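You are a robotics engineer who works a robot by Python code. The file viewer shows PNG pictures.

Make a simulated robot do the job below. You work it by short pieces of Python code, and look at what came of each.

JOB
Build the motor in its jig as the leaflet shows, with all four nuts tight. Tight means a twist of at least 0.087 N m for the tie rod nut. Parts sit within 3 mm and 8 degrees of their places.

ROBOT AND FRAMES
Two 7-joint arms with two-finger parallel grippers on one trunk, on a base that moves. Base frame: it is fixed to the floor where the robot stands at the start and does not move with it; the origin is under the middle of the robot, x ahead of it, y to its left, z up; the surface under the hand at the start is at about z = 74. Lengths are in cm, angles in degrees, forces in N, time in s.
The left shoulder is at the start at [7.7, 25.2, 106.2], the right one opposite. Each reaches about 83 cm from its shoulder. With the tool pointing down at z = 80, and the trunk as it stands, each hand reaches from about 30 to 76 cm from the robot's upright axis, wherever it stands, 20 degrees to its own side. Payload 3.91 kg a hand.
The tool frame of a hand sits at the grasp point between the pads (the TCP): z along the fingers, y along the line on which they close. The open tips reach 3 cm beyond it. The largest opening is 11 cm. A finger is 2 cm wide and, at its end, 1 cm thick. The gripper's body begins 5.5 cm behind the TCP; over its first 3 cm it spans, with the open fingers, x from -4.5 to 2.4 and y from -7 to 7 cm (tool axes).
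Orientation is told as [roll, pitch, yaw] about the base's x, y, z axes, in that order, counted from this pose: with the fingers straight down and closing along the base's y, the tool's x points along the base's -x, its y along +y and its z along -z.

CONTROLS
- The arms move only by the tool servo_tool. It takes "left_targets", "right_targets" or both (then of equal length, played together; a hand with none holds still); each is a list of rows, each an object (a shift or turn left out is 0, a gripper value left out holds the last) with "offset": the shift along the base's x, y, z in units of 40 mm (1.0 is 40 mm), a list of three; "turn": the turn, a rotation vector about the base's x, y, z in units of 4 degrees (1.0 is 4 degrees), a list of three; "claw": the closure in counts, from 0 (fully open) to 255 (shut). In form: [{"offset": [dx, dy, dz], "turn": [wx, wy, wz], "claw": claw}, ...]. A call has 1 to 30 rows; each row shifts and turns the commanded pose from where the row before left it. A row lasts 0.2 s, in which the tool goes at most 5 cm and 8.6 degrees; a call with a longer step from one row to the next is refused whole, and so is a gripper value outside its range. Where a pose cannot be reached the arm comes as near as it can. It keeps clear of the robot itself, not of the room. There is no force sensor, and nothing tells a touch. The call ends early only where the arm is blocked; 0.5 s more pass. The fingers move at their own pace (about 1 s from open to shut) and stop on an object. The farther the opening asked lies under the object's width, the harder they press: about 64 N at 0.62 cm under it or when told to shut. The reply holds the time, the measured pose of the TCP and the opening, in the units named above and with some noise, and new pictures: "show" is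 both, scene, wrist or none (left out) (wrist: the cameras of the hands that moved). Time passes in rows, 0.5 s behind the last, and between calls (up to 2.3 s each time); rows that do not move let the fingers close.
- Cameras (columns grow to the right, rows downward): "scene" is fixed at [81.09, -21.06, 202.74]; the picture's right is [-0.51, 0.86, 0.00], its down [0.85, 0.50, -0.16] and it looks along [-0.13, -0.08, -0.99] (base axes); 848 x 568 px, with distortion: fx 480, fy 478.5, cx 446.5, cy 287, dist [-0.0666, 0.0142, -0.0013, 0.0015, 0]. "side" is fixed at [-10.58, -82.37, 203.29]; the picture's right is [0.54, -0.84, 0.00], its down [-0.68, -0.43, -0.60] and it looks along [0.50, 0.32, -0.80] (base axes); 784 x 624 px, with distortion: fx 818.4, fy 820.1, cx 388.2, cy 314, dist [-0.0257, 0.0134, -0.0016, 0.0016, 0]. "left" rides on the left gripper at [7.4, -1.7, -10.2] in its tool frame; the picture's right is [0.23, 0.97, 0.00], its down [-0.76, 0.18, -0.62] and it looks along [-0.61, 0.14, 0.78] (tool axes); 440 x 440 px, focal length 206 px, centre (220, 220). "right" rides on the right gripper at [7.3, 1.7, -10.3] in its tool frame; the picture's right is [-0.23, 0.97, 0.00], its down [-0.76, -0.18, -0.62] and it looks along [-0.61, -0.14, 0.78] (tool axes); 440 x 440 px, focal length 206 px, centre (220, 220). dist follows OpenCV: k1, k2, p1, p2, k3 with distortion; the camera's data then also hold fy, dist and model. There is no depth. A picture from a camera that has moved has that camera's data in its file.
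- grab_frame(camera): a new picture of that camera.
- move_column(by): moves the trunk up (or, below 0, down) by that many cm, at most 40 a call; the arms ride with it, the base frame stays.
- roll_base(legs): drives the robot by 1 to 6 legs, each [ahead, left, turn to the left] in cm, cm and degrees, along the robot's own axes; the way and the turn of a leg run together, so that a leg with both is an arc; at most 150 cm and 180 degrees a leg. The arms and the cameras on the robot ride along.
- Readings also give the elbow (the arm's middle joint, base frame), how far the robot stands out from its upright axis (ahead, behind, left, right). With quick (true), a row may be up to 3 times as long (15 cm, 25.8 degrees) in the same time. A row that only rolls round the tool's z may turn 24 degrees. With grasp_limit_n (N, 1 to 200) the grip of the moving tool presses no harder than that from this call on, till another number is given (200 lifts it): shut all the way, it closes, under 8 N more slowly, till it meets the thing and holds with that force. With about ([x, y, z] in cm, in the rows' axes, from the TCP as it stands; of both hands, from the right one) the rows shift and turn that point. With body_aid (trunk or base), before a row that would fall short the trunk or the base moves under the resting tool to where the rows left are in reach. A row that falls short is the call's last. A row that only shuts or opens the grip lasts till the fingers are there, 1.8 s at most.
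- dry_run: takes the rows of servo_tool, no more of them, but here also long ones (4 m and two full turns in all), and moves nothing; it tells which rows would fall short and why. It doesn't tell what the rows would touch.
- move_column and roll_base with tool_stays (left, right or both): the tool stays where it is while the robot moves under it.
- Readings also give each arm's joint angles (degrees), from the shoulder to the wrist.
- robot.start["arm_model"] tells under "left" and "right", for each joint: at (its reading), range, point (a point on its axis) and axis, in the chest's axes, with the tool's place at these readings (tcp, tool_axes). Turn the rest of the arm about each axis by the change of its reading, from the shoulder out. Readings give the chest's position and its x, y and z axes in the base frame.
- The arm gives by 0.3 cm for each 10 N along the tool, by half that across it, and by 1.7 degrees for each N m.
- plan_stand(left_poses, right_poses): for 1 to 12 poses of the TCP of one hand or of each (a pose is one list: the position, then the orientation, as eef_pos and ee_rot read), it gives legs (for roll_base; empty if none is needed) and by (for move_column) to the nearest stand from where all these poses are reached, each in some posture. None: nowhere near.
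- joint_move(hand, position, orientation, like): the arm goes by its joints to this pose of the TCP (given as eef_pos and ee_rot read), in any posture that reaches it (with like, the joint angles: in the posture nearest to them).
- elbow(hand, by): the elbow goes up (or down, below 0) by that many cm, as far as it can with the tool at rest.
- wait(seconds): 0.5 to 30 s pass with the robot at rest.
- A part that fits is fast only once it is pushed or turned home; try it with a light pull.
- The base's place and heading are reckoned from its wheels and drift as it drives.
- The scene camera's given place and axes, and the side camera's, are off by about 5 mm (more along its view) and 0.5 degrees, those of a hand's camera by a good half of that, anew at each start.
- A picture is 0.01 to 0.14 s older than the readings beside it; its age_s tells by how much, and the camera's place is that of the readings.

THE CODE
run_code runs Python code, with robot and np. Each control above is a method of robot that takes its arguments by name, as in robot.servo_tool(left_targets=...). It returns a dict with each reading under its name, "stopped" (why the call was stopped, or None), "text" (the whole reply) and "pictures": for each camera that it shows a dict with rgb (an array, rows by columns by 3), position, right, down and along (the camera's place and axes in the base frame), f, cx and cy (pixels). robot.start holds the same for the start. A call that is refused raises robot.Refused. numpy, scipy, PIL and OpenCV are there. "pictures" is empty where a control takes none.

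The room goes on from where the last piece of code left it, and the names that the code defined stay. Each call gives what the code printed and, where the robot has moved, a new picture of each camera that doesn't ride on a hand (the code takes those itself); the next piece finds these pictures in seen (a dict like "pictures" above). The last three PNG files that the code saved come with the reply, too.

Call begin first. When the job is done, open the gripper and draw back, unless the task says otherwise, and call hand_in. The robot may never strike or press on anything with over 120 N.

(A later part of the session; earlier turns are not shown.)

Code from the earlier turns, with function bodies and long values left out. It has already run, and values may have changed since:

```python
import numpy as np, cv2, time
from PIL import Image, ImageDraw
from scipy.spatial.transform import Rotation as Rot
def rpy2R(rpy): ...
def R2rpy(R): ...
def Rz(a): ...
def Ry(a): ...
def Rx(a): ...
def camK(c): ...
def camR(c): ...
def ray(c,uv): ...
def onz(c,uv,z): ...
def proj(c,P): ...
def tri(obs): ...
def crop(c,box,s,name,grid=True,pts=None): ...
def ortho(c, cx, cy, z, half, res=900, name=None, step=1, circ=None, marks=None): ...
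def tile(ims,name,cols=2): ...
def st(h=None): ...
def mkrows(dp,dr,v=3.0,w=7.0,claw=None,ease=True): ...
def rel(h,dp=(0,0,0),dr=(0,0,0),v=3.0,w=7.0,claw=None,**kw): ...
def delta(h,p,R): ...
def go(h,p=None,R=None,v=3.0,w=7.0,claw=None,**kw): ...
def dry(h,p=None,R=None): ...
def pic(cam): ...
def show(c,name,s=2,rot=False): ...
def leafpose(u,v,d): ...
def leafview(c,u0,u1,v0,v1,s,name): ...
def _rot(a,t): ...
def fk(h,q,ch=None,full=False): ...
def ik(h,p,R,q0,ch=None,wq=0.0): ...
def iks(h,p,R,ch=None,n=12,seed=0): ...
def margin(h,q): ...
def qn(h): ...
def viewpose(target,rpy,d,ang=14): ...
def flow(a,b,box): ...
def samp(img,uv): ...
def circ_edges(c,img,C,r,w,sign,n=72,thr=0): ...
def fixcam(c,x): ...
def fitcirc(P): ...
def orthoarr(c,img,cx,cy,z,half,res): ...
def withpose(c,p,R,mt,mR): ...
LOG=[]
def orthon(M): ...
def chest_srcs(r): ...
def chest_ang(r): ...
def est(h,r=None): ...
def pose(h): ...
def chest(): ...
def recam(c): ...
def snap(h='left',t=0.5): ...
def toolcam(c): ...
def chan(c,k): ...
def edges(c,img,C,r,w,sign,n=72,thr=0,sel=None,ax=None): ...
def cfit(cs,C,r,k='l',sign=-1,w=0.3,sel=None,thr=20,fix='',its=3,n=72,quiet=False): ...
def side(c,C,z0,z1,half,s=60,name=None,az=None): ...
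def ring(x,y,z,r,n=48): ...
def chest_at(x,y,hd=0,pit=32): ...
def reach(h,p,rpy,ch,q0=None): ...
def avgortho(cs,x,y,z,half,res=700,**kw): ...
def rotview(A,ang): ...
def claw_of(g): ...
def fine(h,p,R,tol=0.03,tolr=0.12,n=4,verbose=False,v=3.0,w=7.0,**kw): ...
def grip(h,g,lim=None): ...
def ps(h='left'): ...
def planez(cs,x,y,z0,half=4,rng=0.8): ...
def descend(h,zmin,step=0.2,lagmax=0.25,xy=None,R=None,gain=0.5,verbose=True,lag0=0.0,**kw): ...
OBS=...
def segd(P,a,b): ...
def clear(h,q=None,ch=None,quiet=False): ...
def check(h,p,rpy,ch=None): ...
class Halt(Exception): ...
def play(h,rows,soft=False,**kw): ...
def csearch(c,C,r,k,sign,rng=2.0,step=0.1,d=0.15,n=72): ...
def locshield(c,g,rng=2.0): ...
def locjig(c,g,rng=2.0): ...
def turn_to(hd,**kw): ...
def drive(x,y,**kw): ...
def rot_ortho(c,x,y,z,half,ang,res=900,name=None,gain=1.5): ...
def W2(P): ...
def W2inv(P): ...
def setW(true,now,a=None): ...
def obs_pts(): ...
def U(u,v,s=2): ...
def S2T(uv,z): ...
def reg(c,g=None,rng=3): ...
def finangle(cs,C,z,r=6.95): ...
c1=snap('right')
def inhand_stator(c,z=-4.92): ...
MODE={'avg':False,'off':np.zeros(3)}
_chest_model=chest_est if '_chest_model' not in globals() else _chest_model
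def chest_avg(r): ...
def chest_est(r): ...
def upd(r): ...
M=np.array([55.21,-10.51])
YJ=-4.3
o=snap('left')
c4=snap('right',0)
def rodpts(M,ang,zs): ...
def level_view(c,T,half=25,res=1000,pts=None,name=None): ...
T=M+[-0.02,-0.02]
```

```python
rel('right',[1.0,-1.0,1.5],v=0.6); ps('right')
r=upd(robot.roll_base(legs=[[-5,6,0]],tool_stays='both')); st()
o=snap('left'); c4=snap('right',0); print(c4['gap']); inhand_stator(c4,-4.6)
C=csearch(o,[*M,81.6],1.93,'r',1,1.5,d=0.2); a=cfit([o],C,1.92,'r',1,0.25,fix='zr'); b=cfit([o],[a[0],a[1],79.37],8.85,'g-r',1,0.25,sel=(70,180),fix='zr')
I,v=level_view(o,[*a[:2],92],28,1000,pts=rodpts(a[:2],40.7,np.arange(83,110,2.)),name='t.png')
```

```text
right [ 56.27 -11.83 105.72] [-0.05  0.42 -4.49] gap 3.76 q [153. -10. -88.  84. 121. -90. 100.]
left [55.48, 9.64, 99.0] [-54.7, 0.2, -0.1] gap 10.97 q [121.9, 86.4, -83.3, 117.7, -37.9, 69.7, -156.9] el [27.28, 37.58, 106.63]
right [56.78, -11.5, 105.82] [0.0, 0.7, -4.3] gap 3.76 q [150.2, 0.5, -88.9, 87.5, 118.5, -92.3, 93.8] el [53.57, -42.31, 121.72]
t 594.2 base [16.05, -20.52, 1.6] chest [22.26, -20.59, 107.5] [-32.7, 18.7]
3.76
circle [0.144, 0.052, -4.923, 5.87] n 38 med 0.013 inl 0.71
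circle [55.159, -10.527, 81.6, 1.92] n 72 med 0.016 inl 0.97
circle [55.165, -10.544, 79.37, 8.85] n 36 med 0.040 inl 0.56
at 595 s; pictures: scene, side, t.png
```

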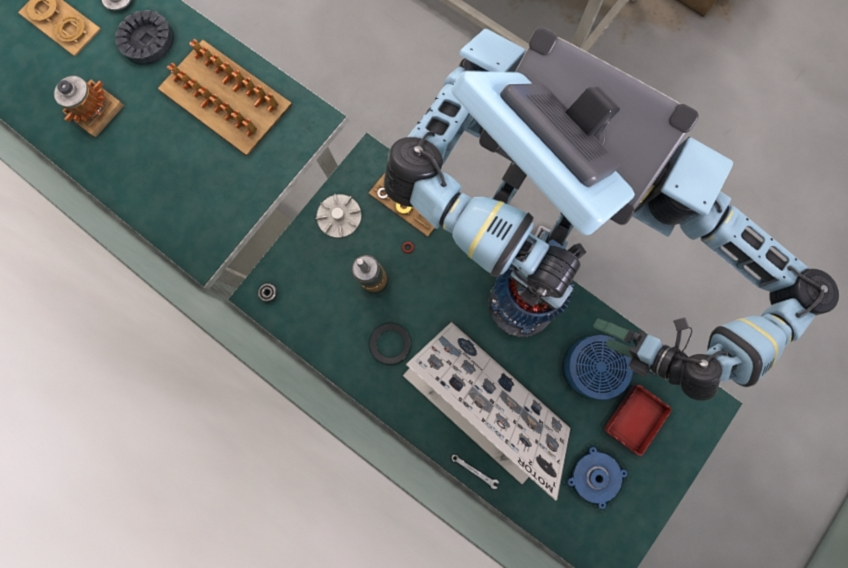

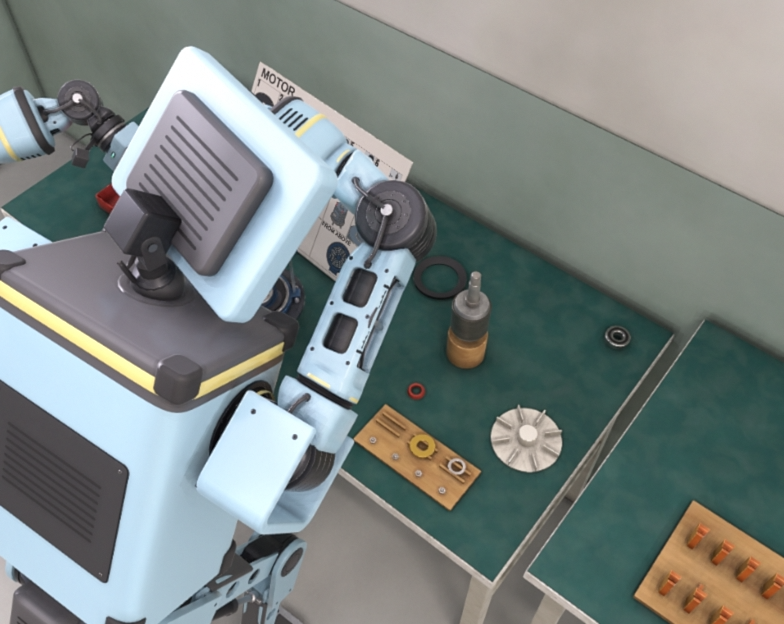

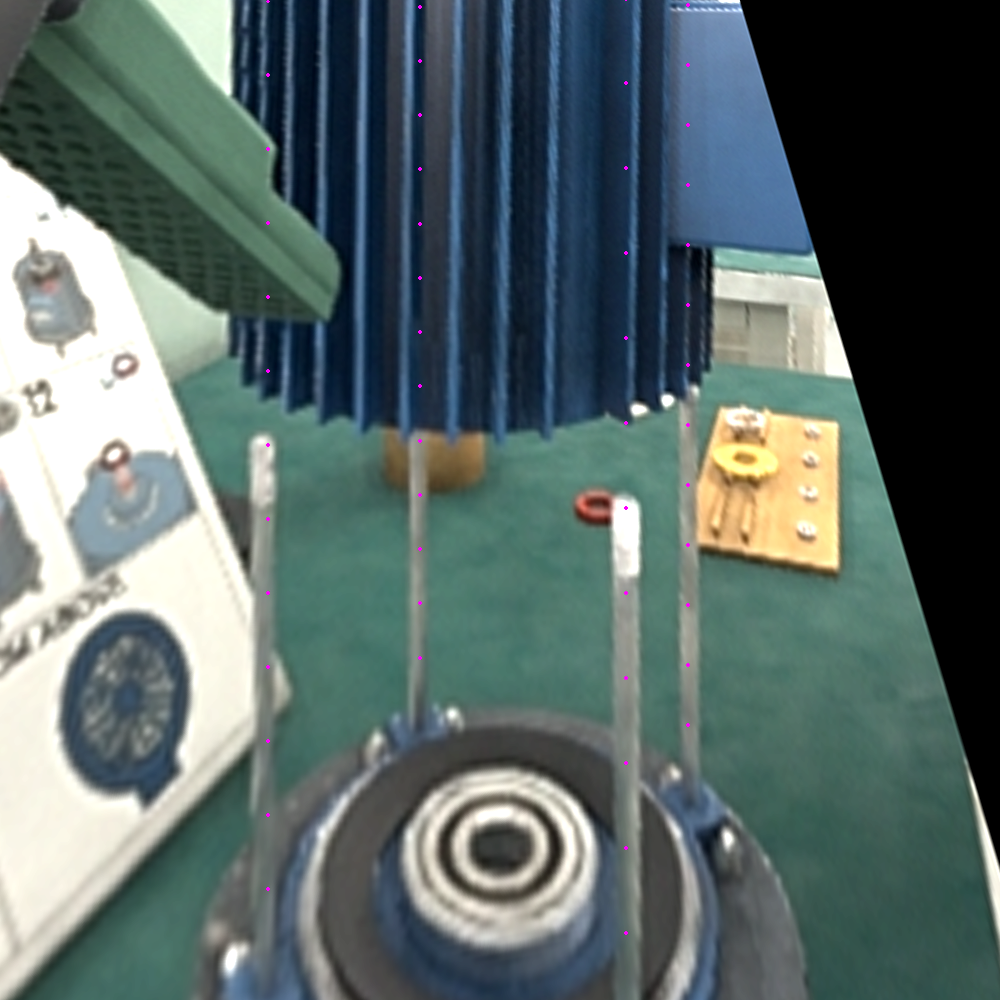

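```python
M=np.array([55.16,-10.53]); T=M+[0.03,-0.03]
fine('right',[*T,104.0],[0,1.6,YJ],v=0.6,n=2,tol=0.08,tolr=0.2,verbose=True); ps('right')
z,lag=descend('right',101.6,0.3,0.45,xy=T); ps('right')
o=snap('left',0); I,v=level_view(o,[*M,96],24,900,name='t.png')
```

```text
err [-1.08  1.29 -0.18] [0.29 1.52 0.18]
   err [0.15 0.11 0.1 ] [-0.11  0.11 -0.03]
   err [ 0.02 -0.12 -0.02] [ 0.17 -0.1   0.  ]
right [ 55.17 -10.44 104.02] [-0.18  1.68 -4.31] gap 3.76 q [149.  -2. -89.  87. 118. -91.  95.]
103.68(-0.04|55.18,-10.58) 103.33(-0.09|55.16,-10.53) 103.07(-0.04|55.27,-10.59) 102.72(-0.10|55.24,-10.59) 102.46(-0.06|55.13,-10.49) 102.22(0.00|55.09,-10.46) 101.82(-0.10|55.30,-10.52) 101.66(0.04|55.11,-10.55) 101.66(0.06|55.22,-10.52)
right [ 55.22 -10.52 101.66] [-0.07  1.65 -4.25] gap 3.76 q [146.  -1. -91.  90. 116. -89.  96.]
at 604 s; pictures: scene, side, t.png
```

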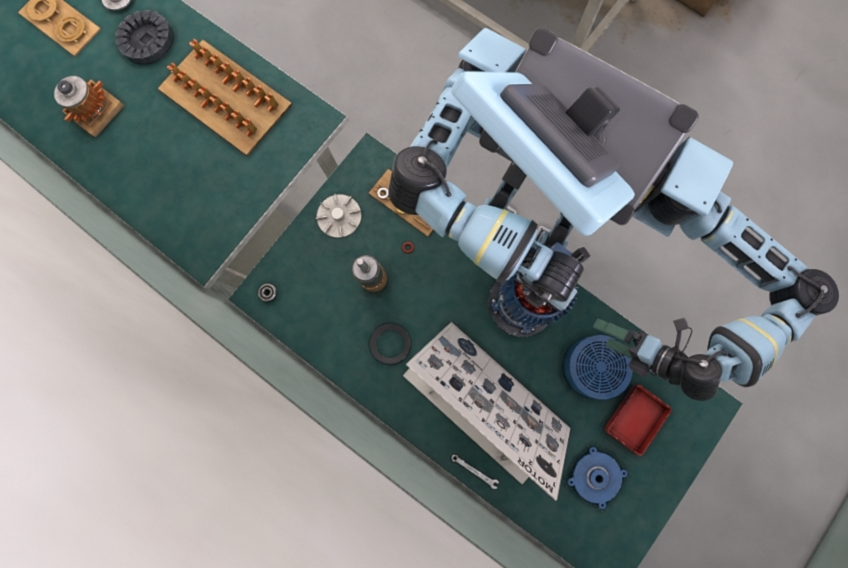

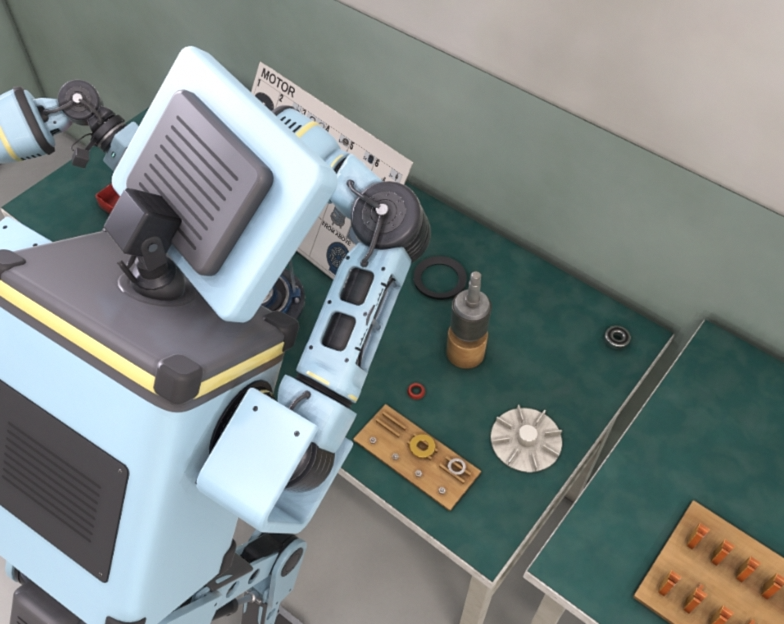

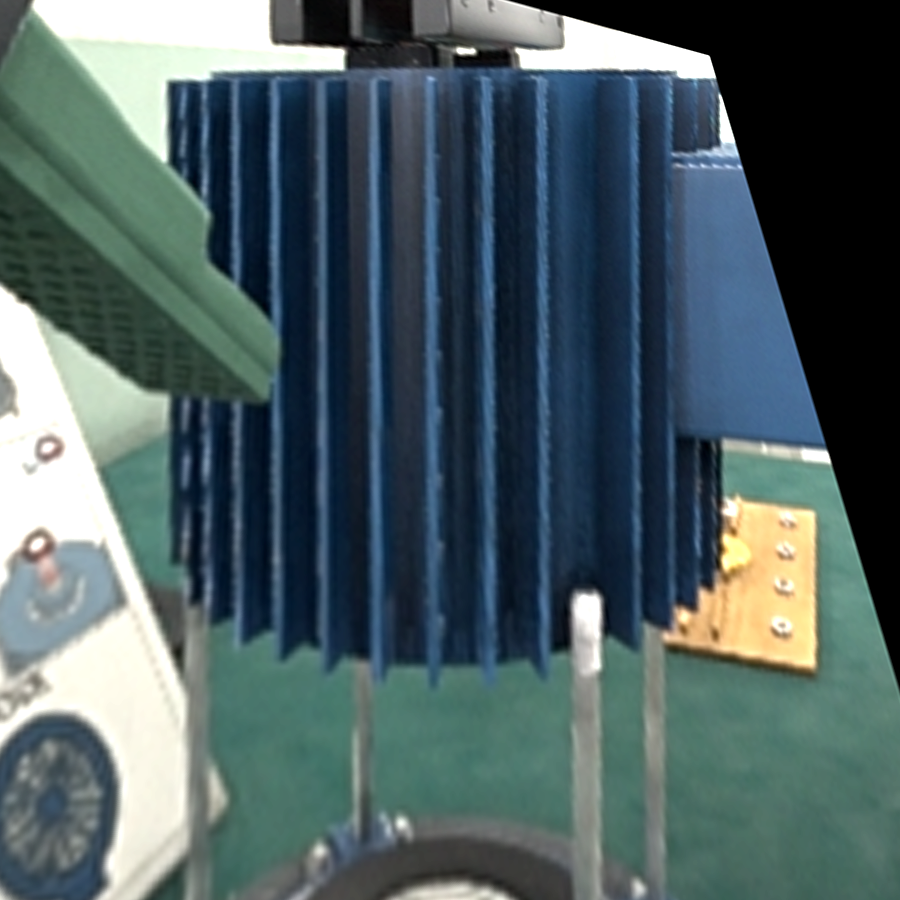

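```python
z,lag=descend('right',90.0,0.7,0.45,xy=T,R=[0,1.7,YJ]); ps('right')
if lag<0.4:
    z,lag=descend('right',88.0,0.15,0.5,xy=T,R=[0,1.7,YJ]); ps('right')
o=snap('left',0); I,v=level_view(o,[*M,86],22,900,name='t.png'); c4=snap('right',0); inhand_stator(c4,-4.6)
```

```text
98.66(-0.20|55.22,-10.60) 98.02(-0.13|55.22,-10.58) 97.35(-0.10|55.16,-10.69) 96.65(-0.11|55.21,-10.47) 96.03(-0.02|55.19,-10.53) 95.33(-0.03|55.08,-10.57) 94.38(-0.28|55.13,-10.53) 93.80(-0.15|55.18,-10.47) 93.17(-0.08|55.09,-10.63) 92.50(-0.06|55.26,-10.55) 91.80(-0.05|55.19,-10.49) 91.11(-0.05|55.25,-10.58) 90.38(-0.07|55.22,-10.57) 89.99(-0.01|55.13,-10.58)
right [ 55.13 -10.58  89.99] [-0.17  1.48 -3.97] gap 3.76 q [ 138.   -2. -100.   96.  107.  -78.  100.]
89.81(-0.03|55.10,-10.59) 89.66(-0.03|55.20,-10.57) 89.43(-0.10|55.21,-10.59) 89.38(-0.00|55.10,-10.57) 89.14(-0.10|55.11,-10.58) 89.04(-0.05|55.28,-10.60) 88.88(-0.06|55.20,-10.50) 88.80(0.02|55.12,-10.52) 88.72(0.08|55.13,-10.46) 88.69(0.21|55.22,-10.54) 88.68(0.35|55.14,-10.51) 88.74(0.56|55.15,-10.52)
right [ 55.15 -10.52  88.74] [ 0.78  2.19 -4.46] gap 3.76 q [ 136.   -2. -101.   96.  105.  -76.  100.]
circle [0.154, 0.065, -4.903, 5.87] n 38 med 0.013 inl 0.84
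at 625 s; pictures: scene, side, t.png
```

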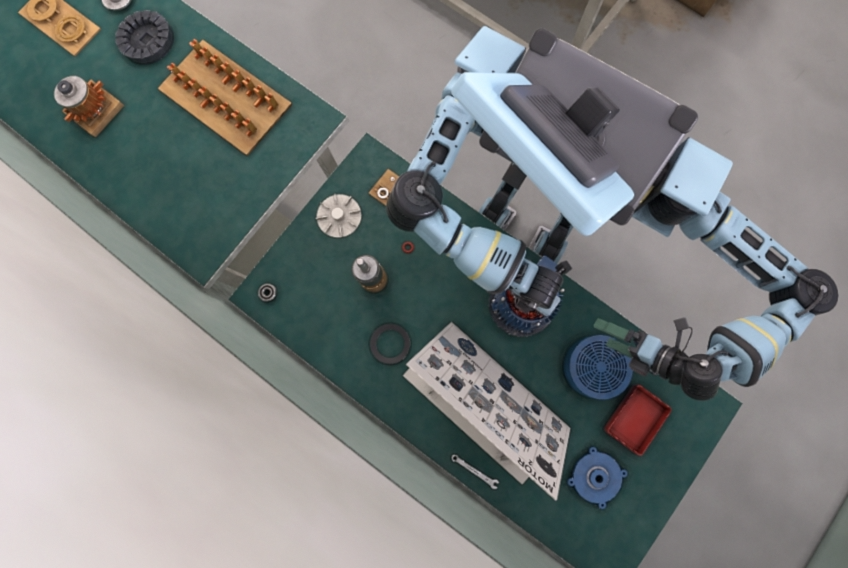

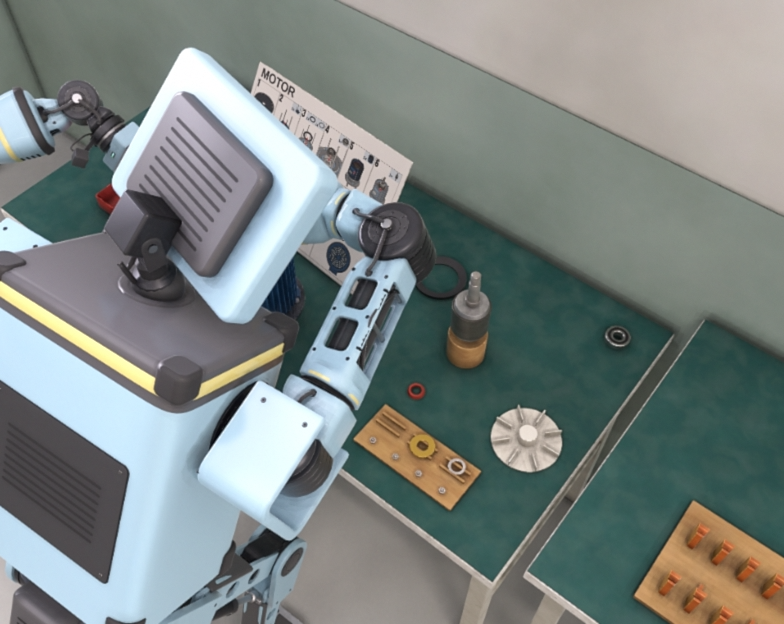

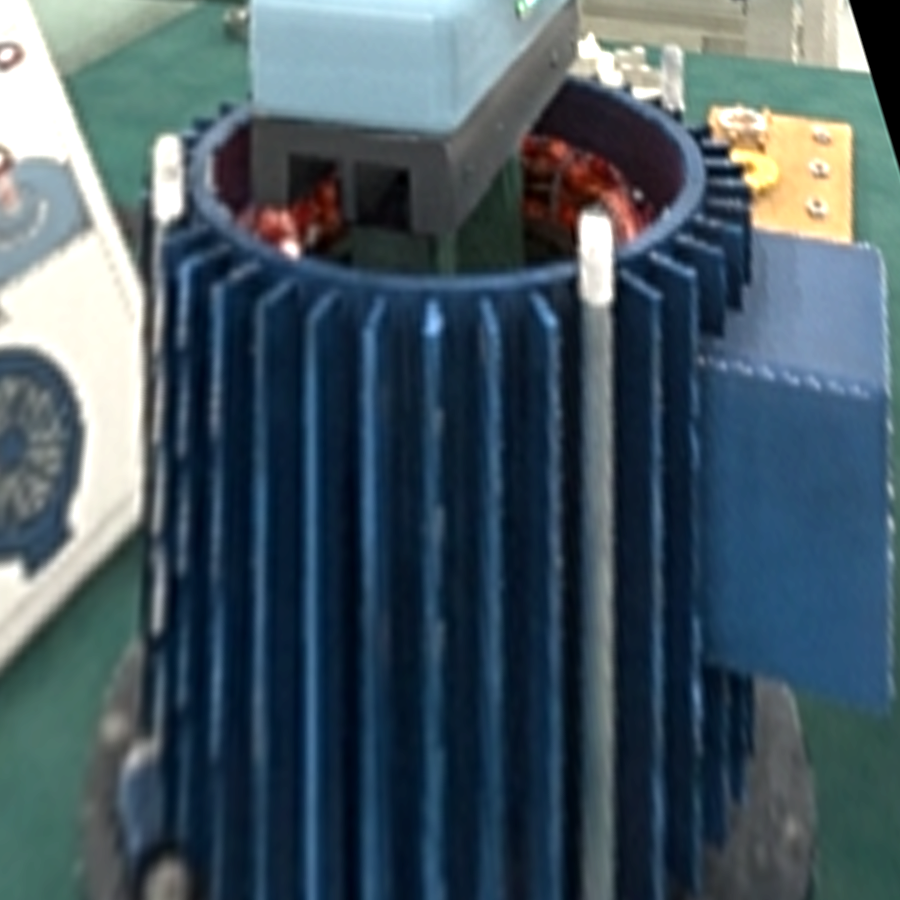

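```python
def rr(h,dp,dr=(0,0,0)):
    rel(h,dp,dr,v=0.4); p,R=pose(h); print(np.array(dp),'->',p,R2rpy(R))
for dp in ([0,0.12,-0.15],[0,0.1,-0.15],[-0.15,0,-0.1],[0.3,0,-0.1],[-0.15,-0.22,-0.1]): rr('right',dp)
o=snap('left',0); I,v=level_view(o,[*M,82],20,900,name='t.png')
```

```text
[ 0.    0.12 -0.15] -> [ 55.12 -10.38  88.62] [ 0.12  1.85 -4.6 ]
[ 0.    0.1  -0.15] -> [ 55.1  -10.38  88.59] [ 0.04  1.91 -4.51]
[-0.15  0.   -0.1 ] -> [ 55.15 -10.39  88.64] [-0.03  1.84 -4.5 ]
[ 0.3  0.  -0.1] -> [ 55.13 -10.37  88.52] [ 0.02  1.87 -4.57]
[-0.15 -0.22 -0.1 ] -> [ 55.12 -10.33  88.62] [ 0.07  1.84 -4.55]
at 630 s; pictures: scene, side, t.png
```

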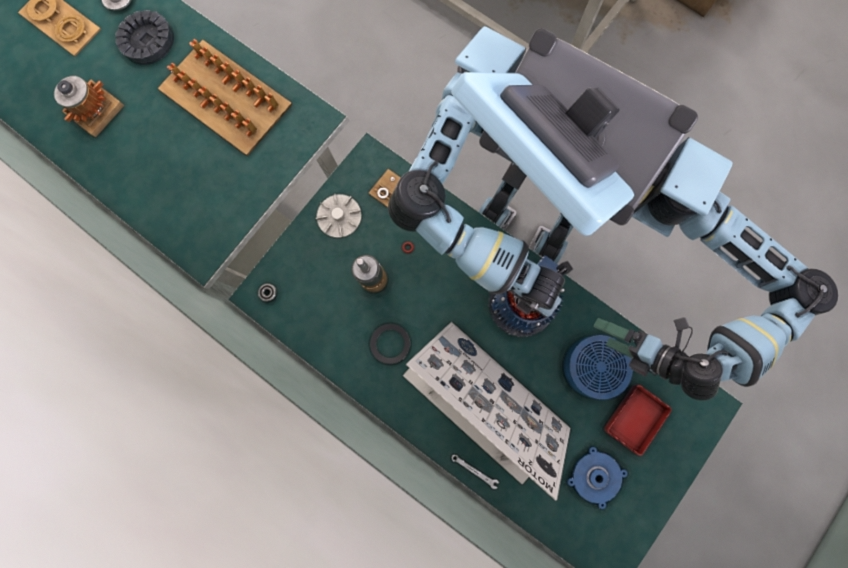

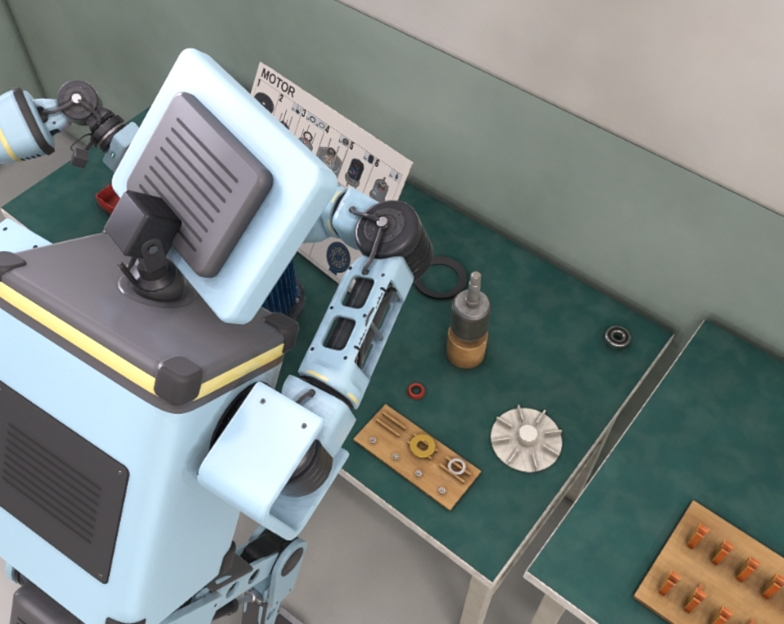

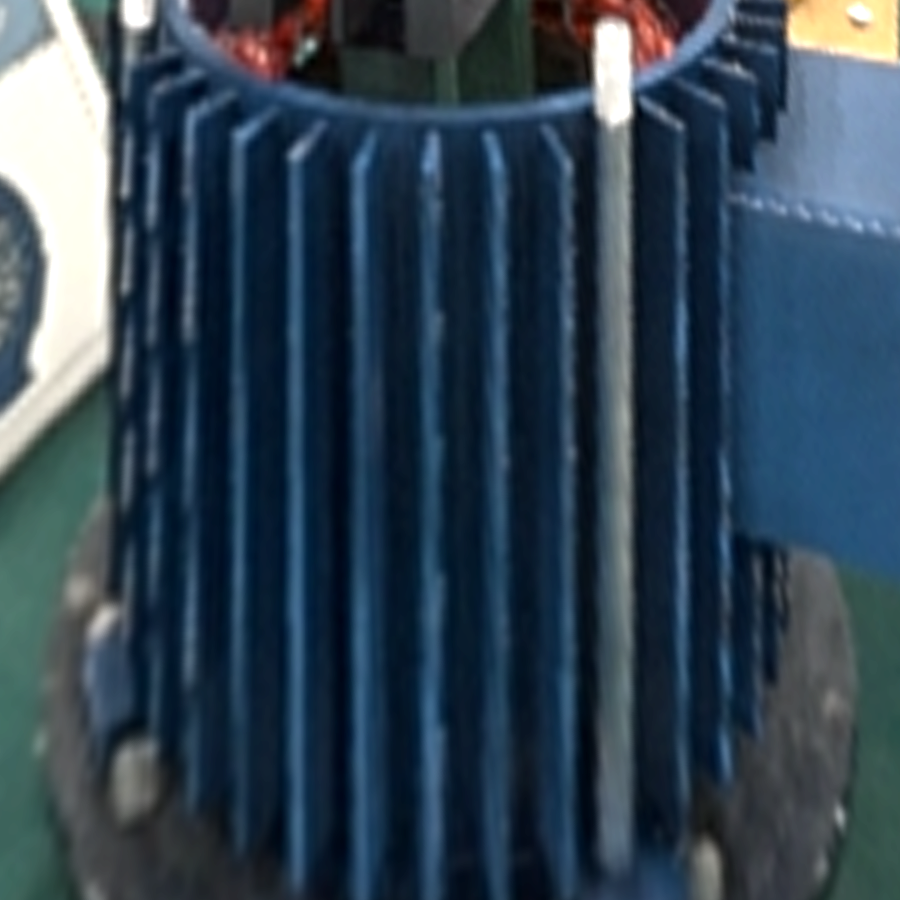

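```python
rr('right',[0,0.1,-0.3]); grip('right',1.5); ps('right')
MODE['avg']=False
go('right',[M[0],M[1]+0.1,101],[0,0,YJ],v=1.5); grip('right',8)
VS=[snap('right')]
go('right',[M[0],M[1],103],[0,0,YJ+90]); VS.append(snap('right'))
go('right',[M[0],M[1],103],[0,0,YJ+180]); VS.append(snap('right'))
go('right',[M[0],M[1]-3,104],[0,0,YJ+90]); go('right',[M[0]+3,-30,105],[0,0,0])
C=csearch(VS[0],[*M,93.4],5.87,'b',1,1.5); a=cfit(VS,C,5.85,'b',1,0.3,sel=(0,100)); b=cfit(VS,a[:3],6.4,'b',-1,0.25)
d=cfit(VS,[a[0],a[1],81.6],1.88,'r',1,0.4,thr=20)
for c in VS: cfit([c],a[:3],6.4,'b',-1,0.25,fix='r')
tile([rot_ortho(VS[0],a[0],a[1],a[2],9,40.7,660),rot_ortho(VS[2],a[0],a[1],a[2],9,40.7,660)],'t.png')
```

```text
[ 0.   0.1 -0.3] -> [ 55.1  -10.4   88.63] [ 0.02  1.96 -4.56]
right [ 55.14 -10.45  89.02] [ 0.09  2.17 -4.  ] gap 1.57 q [ 137.   -3. -101.   95.  106.  -77.   99.]
circle [55.27, -10.105, 93.476, 5.848] n 118 med 0.015 inl 0.87
circle [55.272, -10.107, 93.517, 6.399] n 195 med 0.022 inl 0.84
circle [55.266, -10.101, 81.606, 1.83] n 216 med 0.015 inl 0.92
circle [55.259, -10.085, 93.545, 6.4] n 59 med 0.012 inl 0.85
circle [55.291, -10.111, 93.533, 6.4] n 70 med 0.013 inl 0.91
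circle [55.252, -10.116, 93.482, 6.4] n 64 med 0.016 inl 0.86
at 652 s; pictures: scene, side, t.png
```

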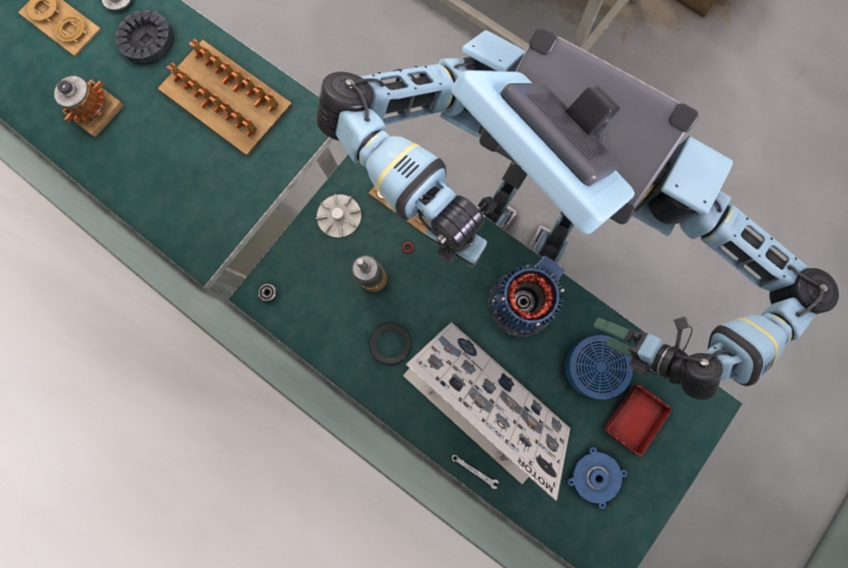

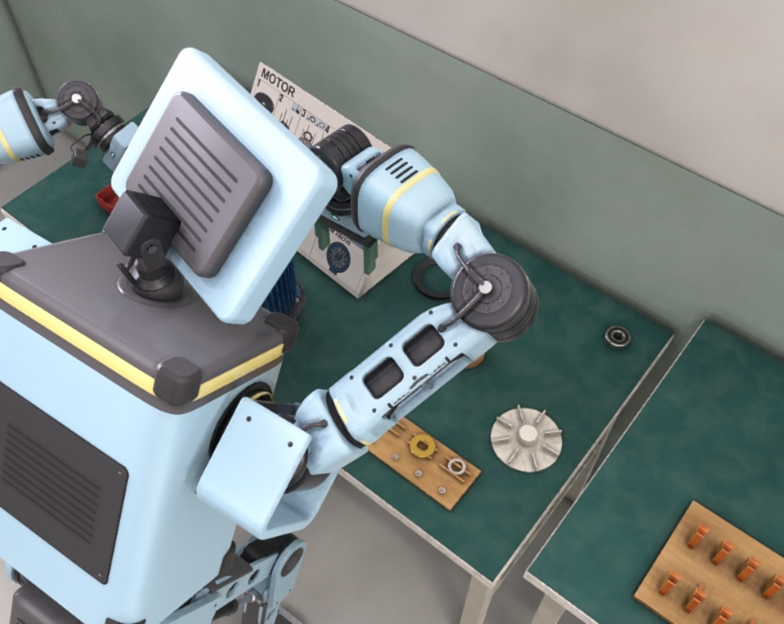

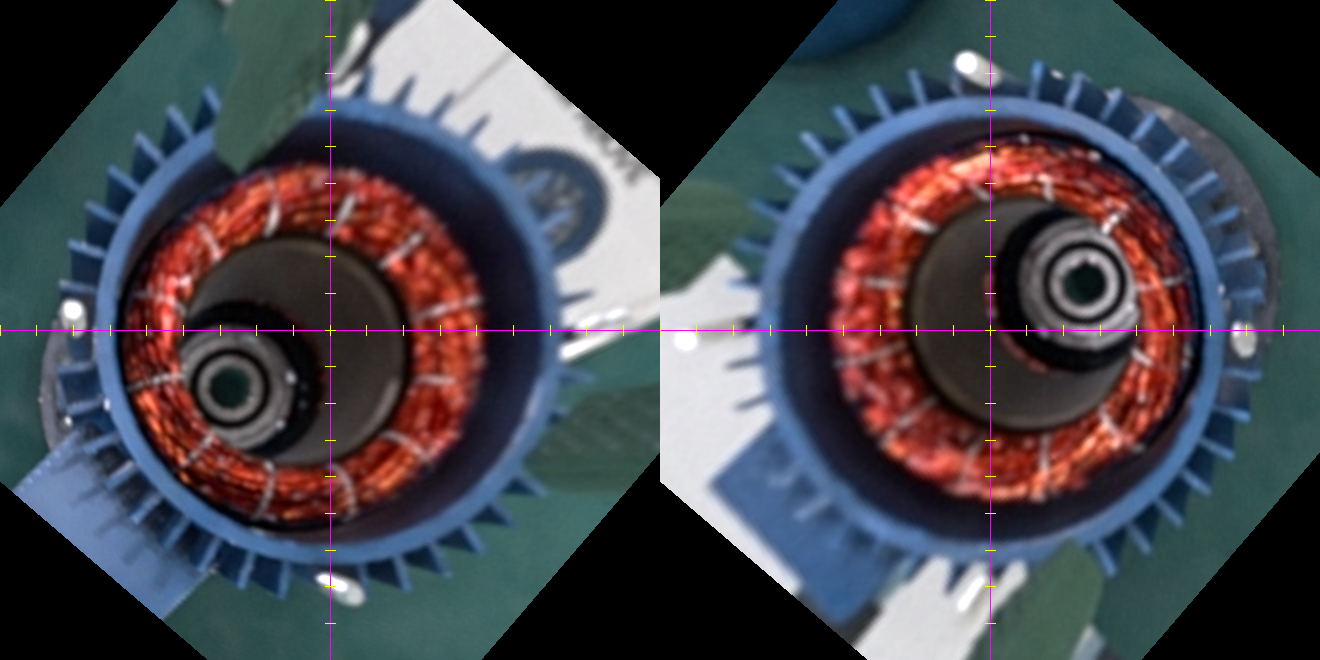

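```python
MR=np.array([55.27,-10.10]); setW([56.69,-11.25],MR,1.7); OBS.pop('stator'); OBS.pop('box'); OBS['mbox']=(56.69-8.5,-11.25+0.9,3.2,91.5)
RO=W2(S2T((364,266),96)); print(RO)
VRo=[]
for p,rpy in [([56,-47,100],[0,-25,0]),([57,-47,88],[0,-50,0])]: check('right',p,rpy)
go('right',[56,-47,102],[0,-20,0],claw=0); VRo.append(snap('right'))
go('right',[58,-47,90],[0,-50,0]); VRo.append(snap('right')); clear('right')
go('right',[58,-47,103],[0,-20,0]); go('right',[RO[0],RO[1],102.5],[0,0,0]); VRo.append(snap('right'))
go('right',[RO[0],RO[1],102.5],[0,0,90]); VRo.append(snap('right'))
go('right',[RO[0],RO[1],102.5],[0,0,170]); VRo.append(snap('right'))
go('right',[RO[0],RO[1],102.5],[0,0,85]); go('right',[RO[0],RO[1],102.5],[0,0,0])
tile([side(VRo[1],RO,72,99,6,35),side(VRo[0],RO,72,99,6,35),ortho(VRo[2],*RO,89.5,6,420)],'t.png',3)
```

```text
map: turn 1.70 shift at jig [-1.42  1.15]
[ 70.5  -46.39]
[ 56 -47 100] [0, -25, 0] [148.  70. -91. 142.  89. -90.  74.] err 0.00   clear [(16.6, 'body', 'shaft'), (18.4, 'body', 'rotor'), (18.6, 'wrist', 'shaft')]
[ 57 -47  88] [0, -50, 0] [102.  72. -84. 143.  30. -75.  80.] err 6.39   clear [(6.7, 'body', 'rotor'), (8.7, 'wrist', 'rotor'), (9.3, 'body', 'shaft')]
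  >> right hand out of reach, approached as far as the arm can: row 2 (row 2: joint 4 at its end (1 is at the shoulder); short by 0.5 cm and 1.0 degrees)
Traceback (most recent call last):
  File "code83", line 7, in <module>
    go('right',[58,-47,90],[0,-50,0]); VRo.append(snap('right')); clear('right')
    ~~^^^^^^^^^^^^^^^^^^^^^^^^^^^^^^^
Halt: move stopped
at 655 s; pictures: scene, side
```

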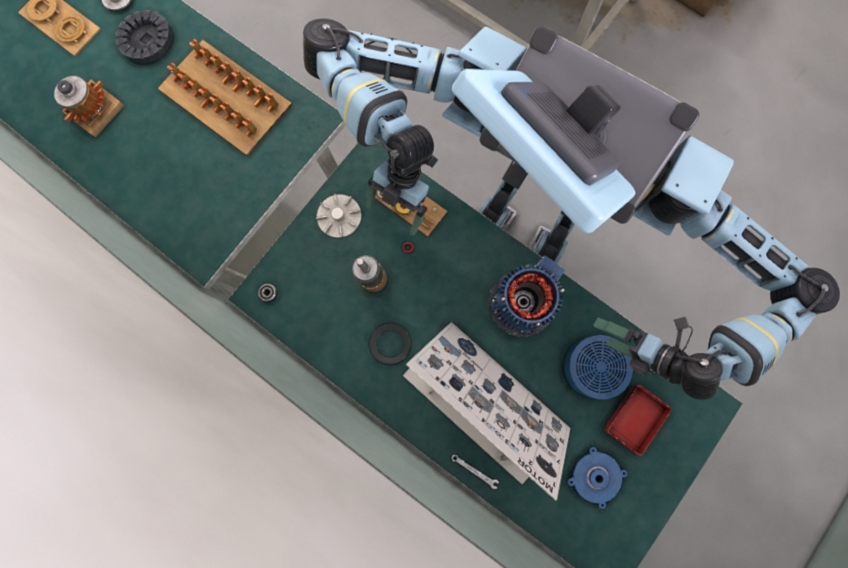

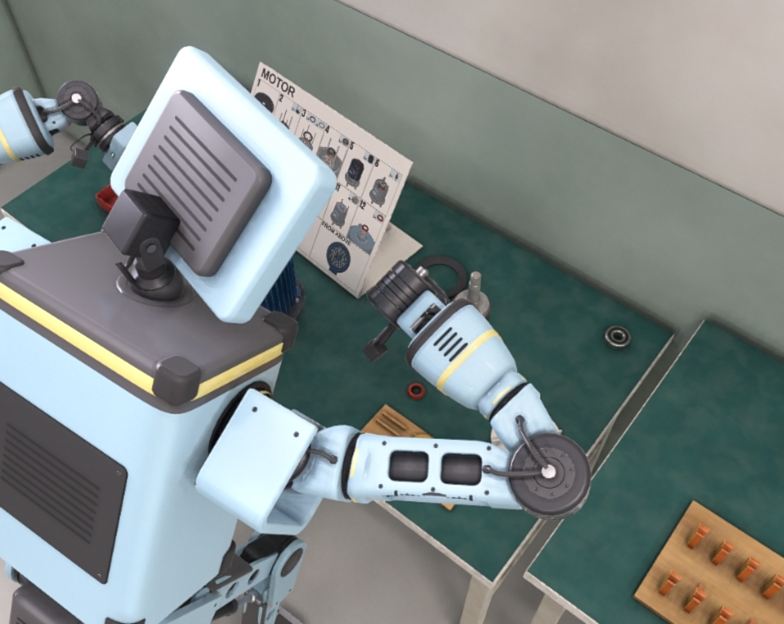

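```python
lib15 = r'''
def sgo(h,p=None,R=None,v=3.0,w=7.0,claw=None,minclear=None,**kw):
    dp,dr=delta(h,p,R); rows=mkrows(dp,dr,4.5,8,ease=False)
    if len(rows)>30: rows=mkrows(dp,dr,np.linalg.norm(dp)/30+1e-3,np.linalg.norm(dr)/30+1e-3,ease=False)
    t=robot.dry_run(**{h+'_targets':rows})['text']
    if 'every row is in reach' not in t: raise Halt('not moved; dry run: '+t)
    if minclear is not None:
        p0,R0_=pose(h); q=qn(h)
        for s in (0.33,0.66,1.0):
            q,e=ik(h,p0+dp*s,Rot.from_rotvec(np.radians(dr*s)).as_matrix()@R0_,q,wq=0.002)
            if clear(h,q,quiet=True)<minclear: clear(h,q); raise Halt('not moved; too near')
    return rel(h,dp,dr,v,w,claw,**kw)
'''
open('lib15.py','w').write(lib15); exec(lib15)
sgo('right',[64,-62,100],[20,-10,0],minclear=4)
sgo('right',[72,-63,90],[55,0,0],minclear=4); VRo.append(snap('right'))
sgo('right',[71,-60,103],[20,0,0],minclear=4)
for y in (0,90,170):
    sgo('right',[RO[0],RO[1],102.5],[0,0,y],minclear=3); VRo.append(snap('right'))
sgo('right',[RO[0],RO[1],102.5],[0,0,85]); sgo('right',[RO[0],RO[1],102.5],[0,0,0])
tile([side(VRo[1],RO,72,99,6,35),side(VRo[0],RO,72,99,6,35),ortho(VRo[2],*RO,89.5,6,420)],'t.png',3)
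```

```text
at 676 s; pictures: scene, side, t.png
```

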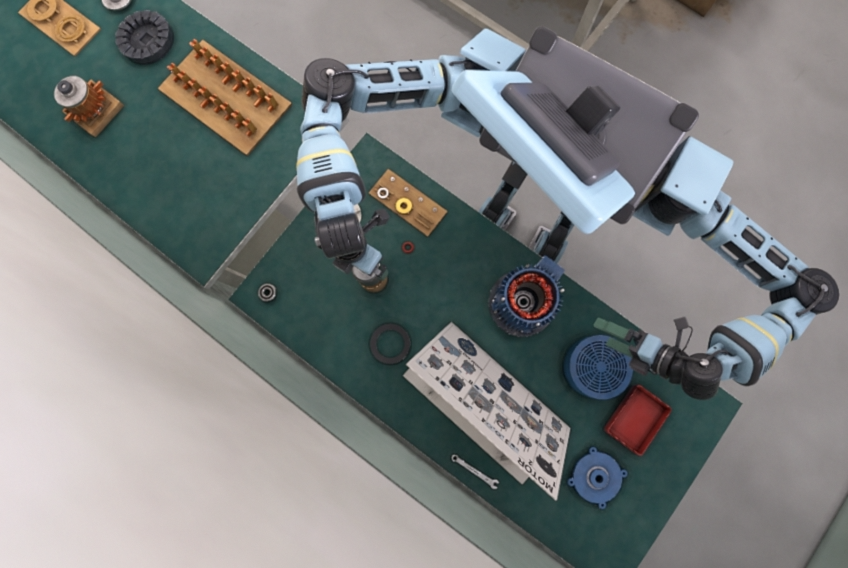

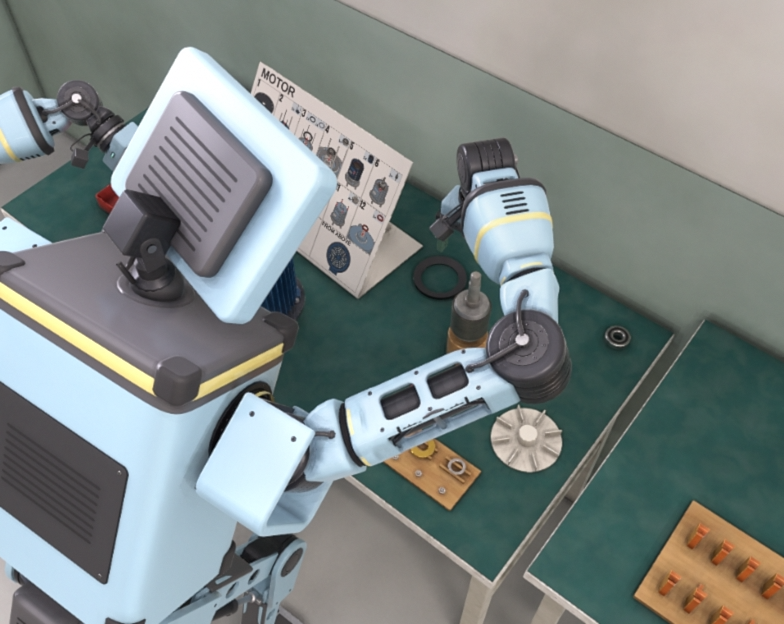

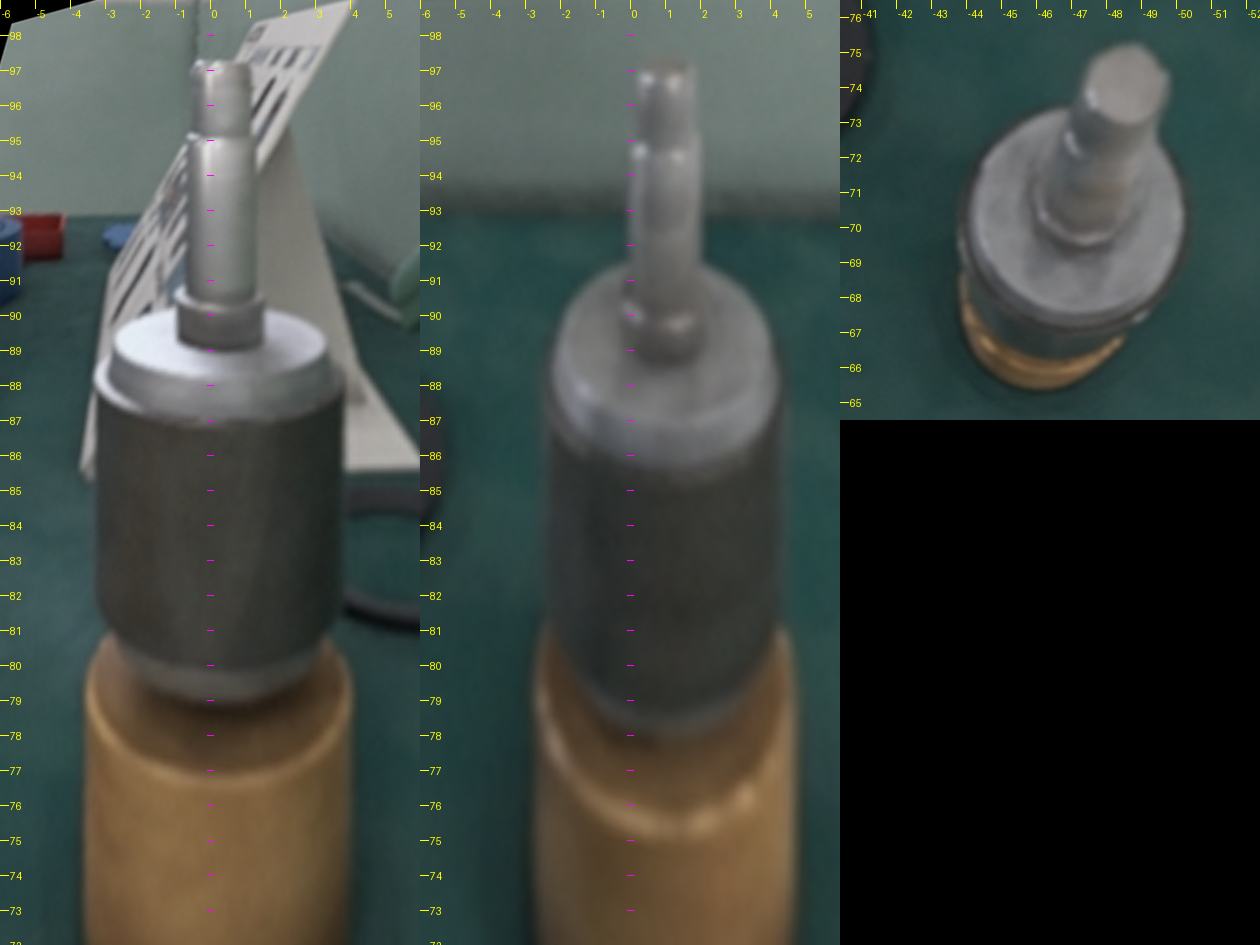

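```python
a=cfit(VRo[2:],[70.5,-47.1,89.3],3.05,'l',-1,0.4,sel=(60,180),its=4)
go('right',[66,-40,103],[0,0,0])
Ls=[r for r in LOG if r['t']>655]; D=np.array([_chest_model(r)[0]-chest_avg(r)[0] for r in Ls]); print(D.mean(0),D.std(0)); MODE.update(avg=True,off=D.mean(0))
r=upd(robot.move_column(by=12)); st(); print(chest_ang(r)[1:])
for p in [(70.5,-47.1,94.5),(70.5,-47.1,117),(55.3,-10.1,117),(55.3,-10.1,96.6)]: check('right',p,[0,0,0])
```

```text
circle [70.486, -47.254, 89.482, 2.974] n 119 med 0.031 inl 0.61
[-0.45 -0.02  0.04] [0.02 0.03 0.03]
left [55.33, 9.63, 110.89] [-54.7, 0.1, 0.0] gap 10.97 q [69.2, 77.5, -37.5, 112.1, -45.7, 75.9, -151.6] el [27.71, 36.74, 114.7]
right [66.53, -40.1, 114.79] [0.1, 0.2, -0.1] gap 10.97 q [113.3, 37.3, -67.3, 95.0, 94.6, -113.8, 60.6] el [50.07, -63.2, 121.22]
t 679.3 base [16.04, -20.5, 1.6] chest [19.1, -20.61, 119.77] [-44.7, 6.7]
(np.float64(20.991034306795736), np.float64(1.5175249862514892))
[ 70.5 -47.1  94.5] [0, 0, 0] [ 97.  45. -79.  90.  80. -91.  45.] err 0.00   clear [(1.9, 'body', 'shaft'), (4.5, 'wrist', 'shaft'), (7.9, 'body', 'rotor')]
[ 70.5 -47.1 117. ] [0, 0, 0] [ 121.   41.  -76.   82.   95. -112.   44.] err 0.00   clear [(24.4, 'body', 'shaft'), (27.0, 'wrist', 'shaft'), (28.7, 'body', 'leaflet')]
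[ 55.3 -10.1 117. ] [0, 0, 0] [ 125.   -4.  -76.   82.  103. -104.   91.] err 0.00   clear [(26.1, 'body', 'motor'), (28.7, 'wrist', 'motor'), (29.4, 'fore', 'shaft')]
[ 55.3 -10.1  96.6] [0, 0, 0] [101.  -2. -85.  90.  80. -95.  93.] err 0.00   clear [(5.7, 'body', 'motor'), (8.3, 'wrist', 'motor'), (10.1, 'cam', 'motor')]
at 679 s; pictures: scene, side
```

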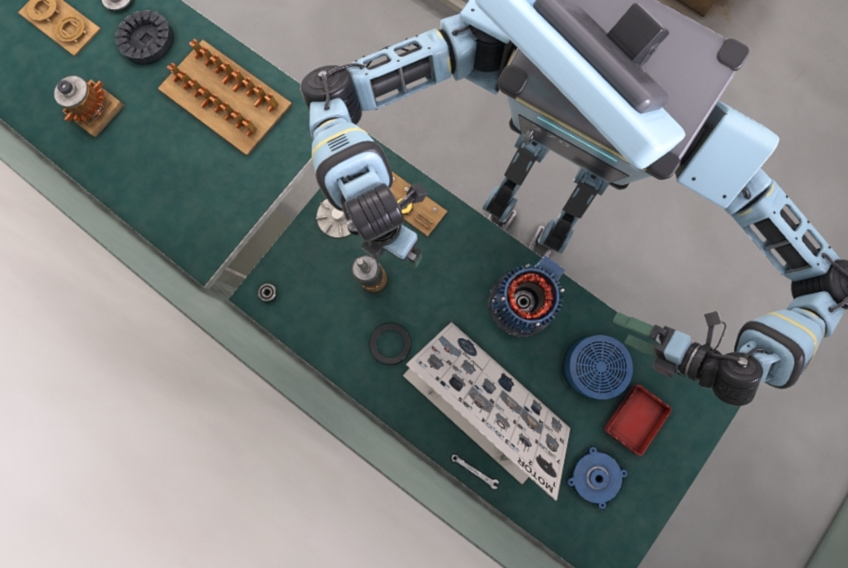

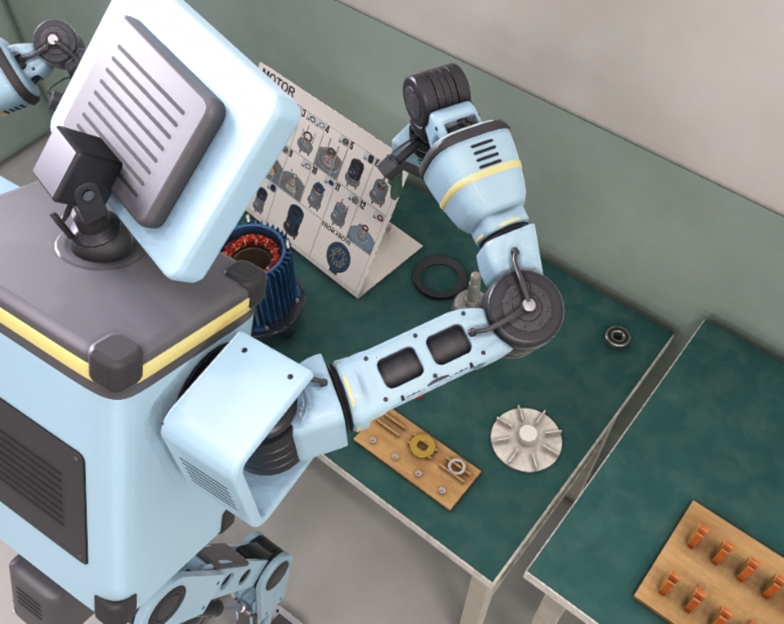

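```python
OBS['rotor']=(*W2inv([70.49,-47.25]),3.6,89.5); OBS['shaft']=(*W2inv([70.49,-47.25]),1.2,97.2)
sgo('right',[MR[0]+2,MR[1],103],[0,0,0]); VS=[snap('right')]
sgo('right',[MR[0]+1,MR[1],100],[0,0,YJ]); VS.append(snap('right'))
sgo('right',[MR[0]-1,MR[1],101],[0,0,YJ+90]); VS.append(snap('right'))
b=cfit(VS,[*MR,93.5],6.4,'b',-1,0.3); d=cfit(VS,[*MR,81.6],1.85,'r',1,0.3,thr=20)
for c in VS: cfit([c],b[:3],6.4,'b',-1,0.25,fix='zr')
sgo('right',[60,-22,105],[0,0,20]); sgo('right',[70.5,-47.2,104],[0,0,0],claw=claw_of(5))
fine('right',[70.49,-47.25,101],[0,0,0],n=1,tol=0.06,tolr=0.2); c=snap('right'); a=cfit([c],[70.5,-47.25,89.45],3.0,'l',-1,0.3,fix='z',sel=(60,180))
fine('right',[70.49,-47.25,97],[0,0,0],n=1,v=1,tol=0.06,tolr=0.2); c2=snap('right'); ps('right')
tile([ortho(c,70.5,-47.25,89.45,5,600,circ=[(70.49,-47.25,3.0)]),ortho(c2,70.5,-47.25,97.1,3,600,circ=[(70.49,-47.25,0.85)])],'t.png')
```

```text
circle [55.196, -10.098, 93.716, 6.338] n 202 med 0.025 inl 0.81
circle [55.155, -10.102, 81.847, 1.835] n 212 med 0.030 inl 0.74
circle [55.256, -10.133, 93.716, 6.4] n 64 med 0.041 inl 0.56
circle [55.253, -10.081, 93.716, 6.4] n 64 med 0.054 inl 0.48
circle [55.24, -10.125, 93.716, 6.4] n 71 med 0.052 inl 0.49
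circle [70.453, -47.252, 89.45, 3.015] n 39 med 0.018 inl 0.90
right [ 70.37 -47.25  96.91] [-0.06 -0.09 -0.31] gap 5.03 q [110.  46. -93.  91.  89. -86.  46.]
at 697 s; pictures: scene, side, t.png
```

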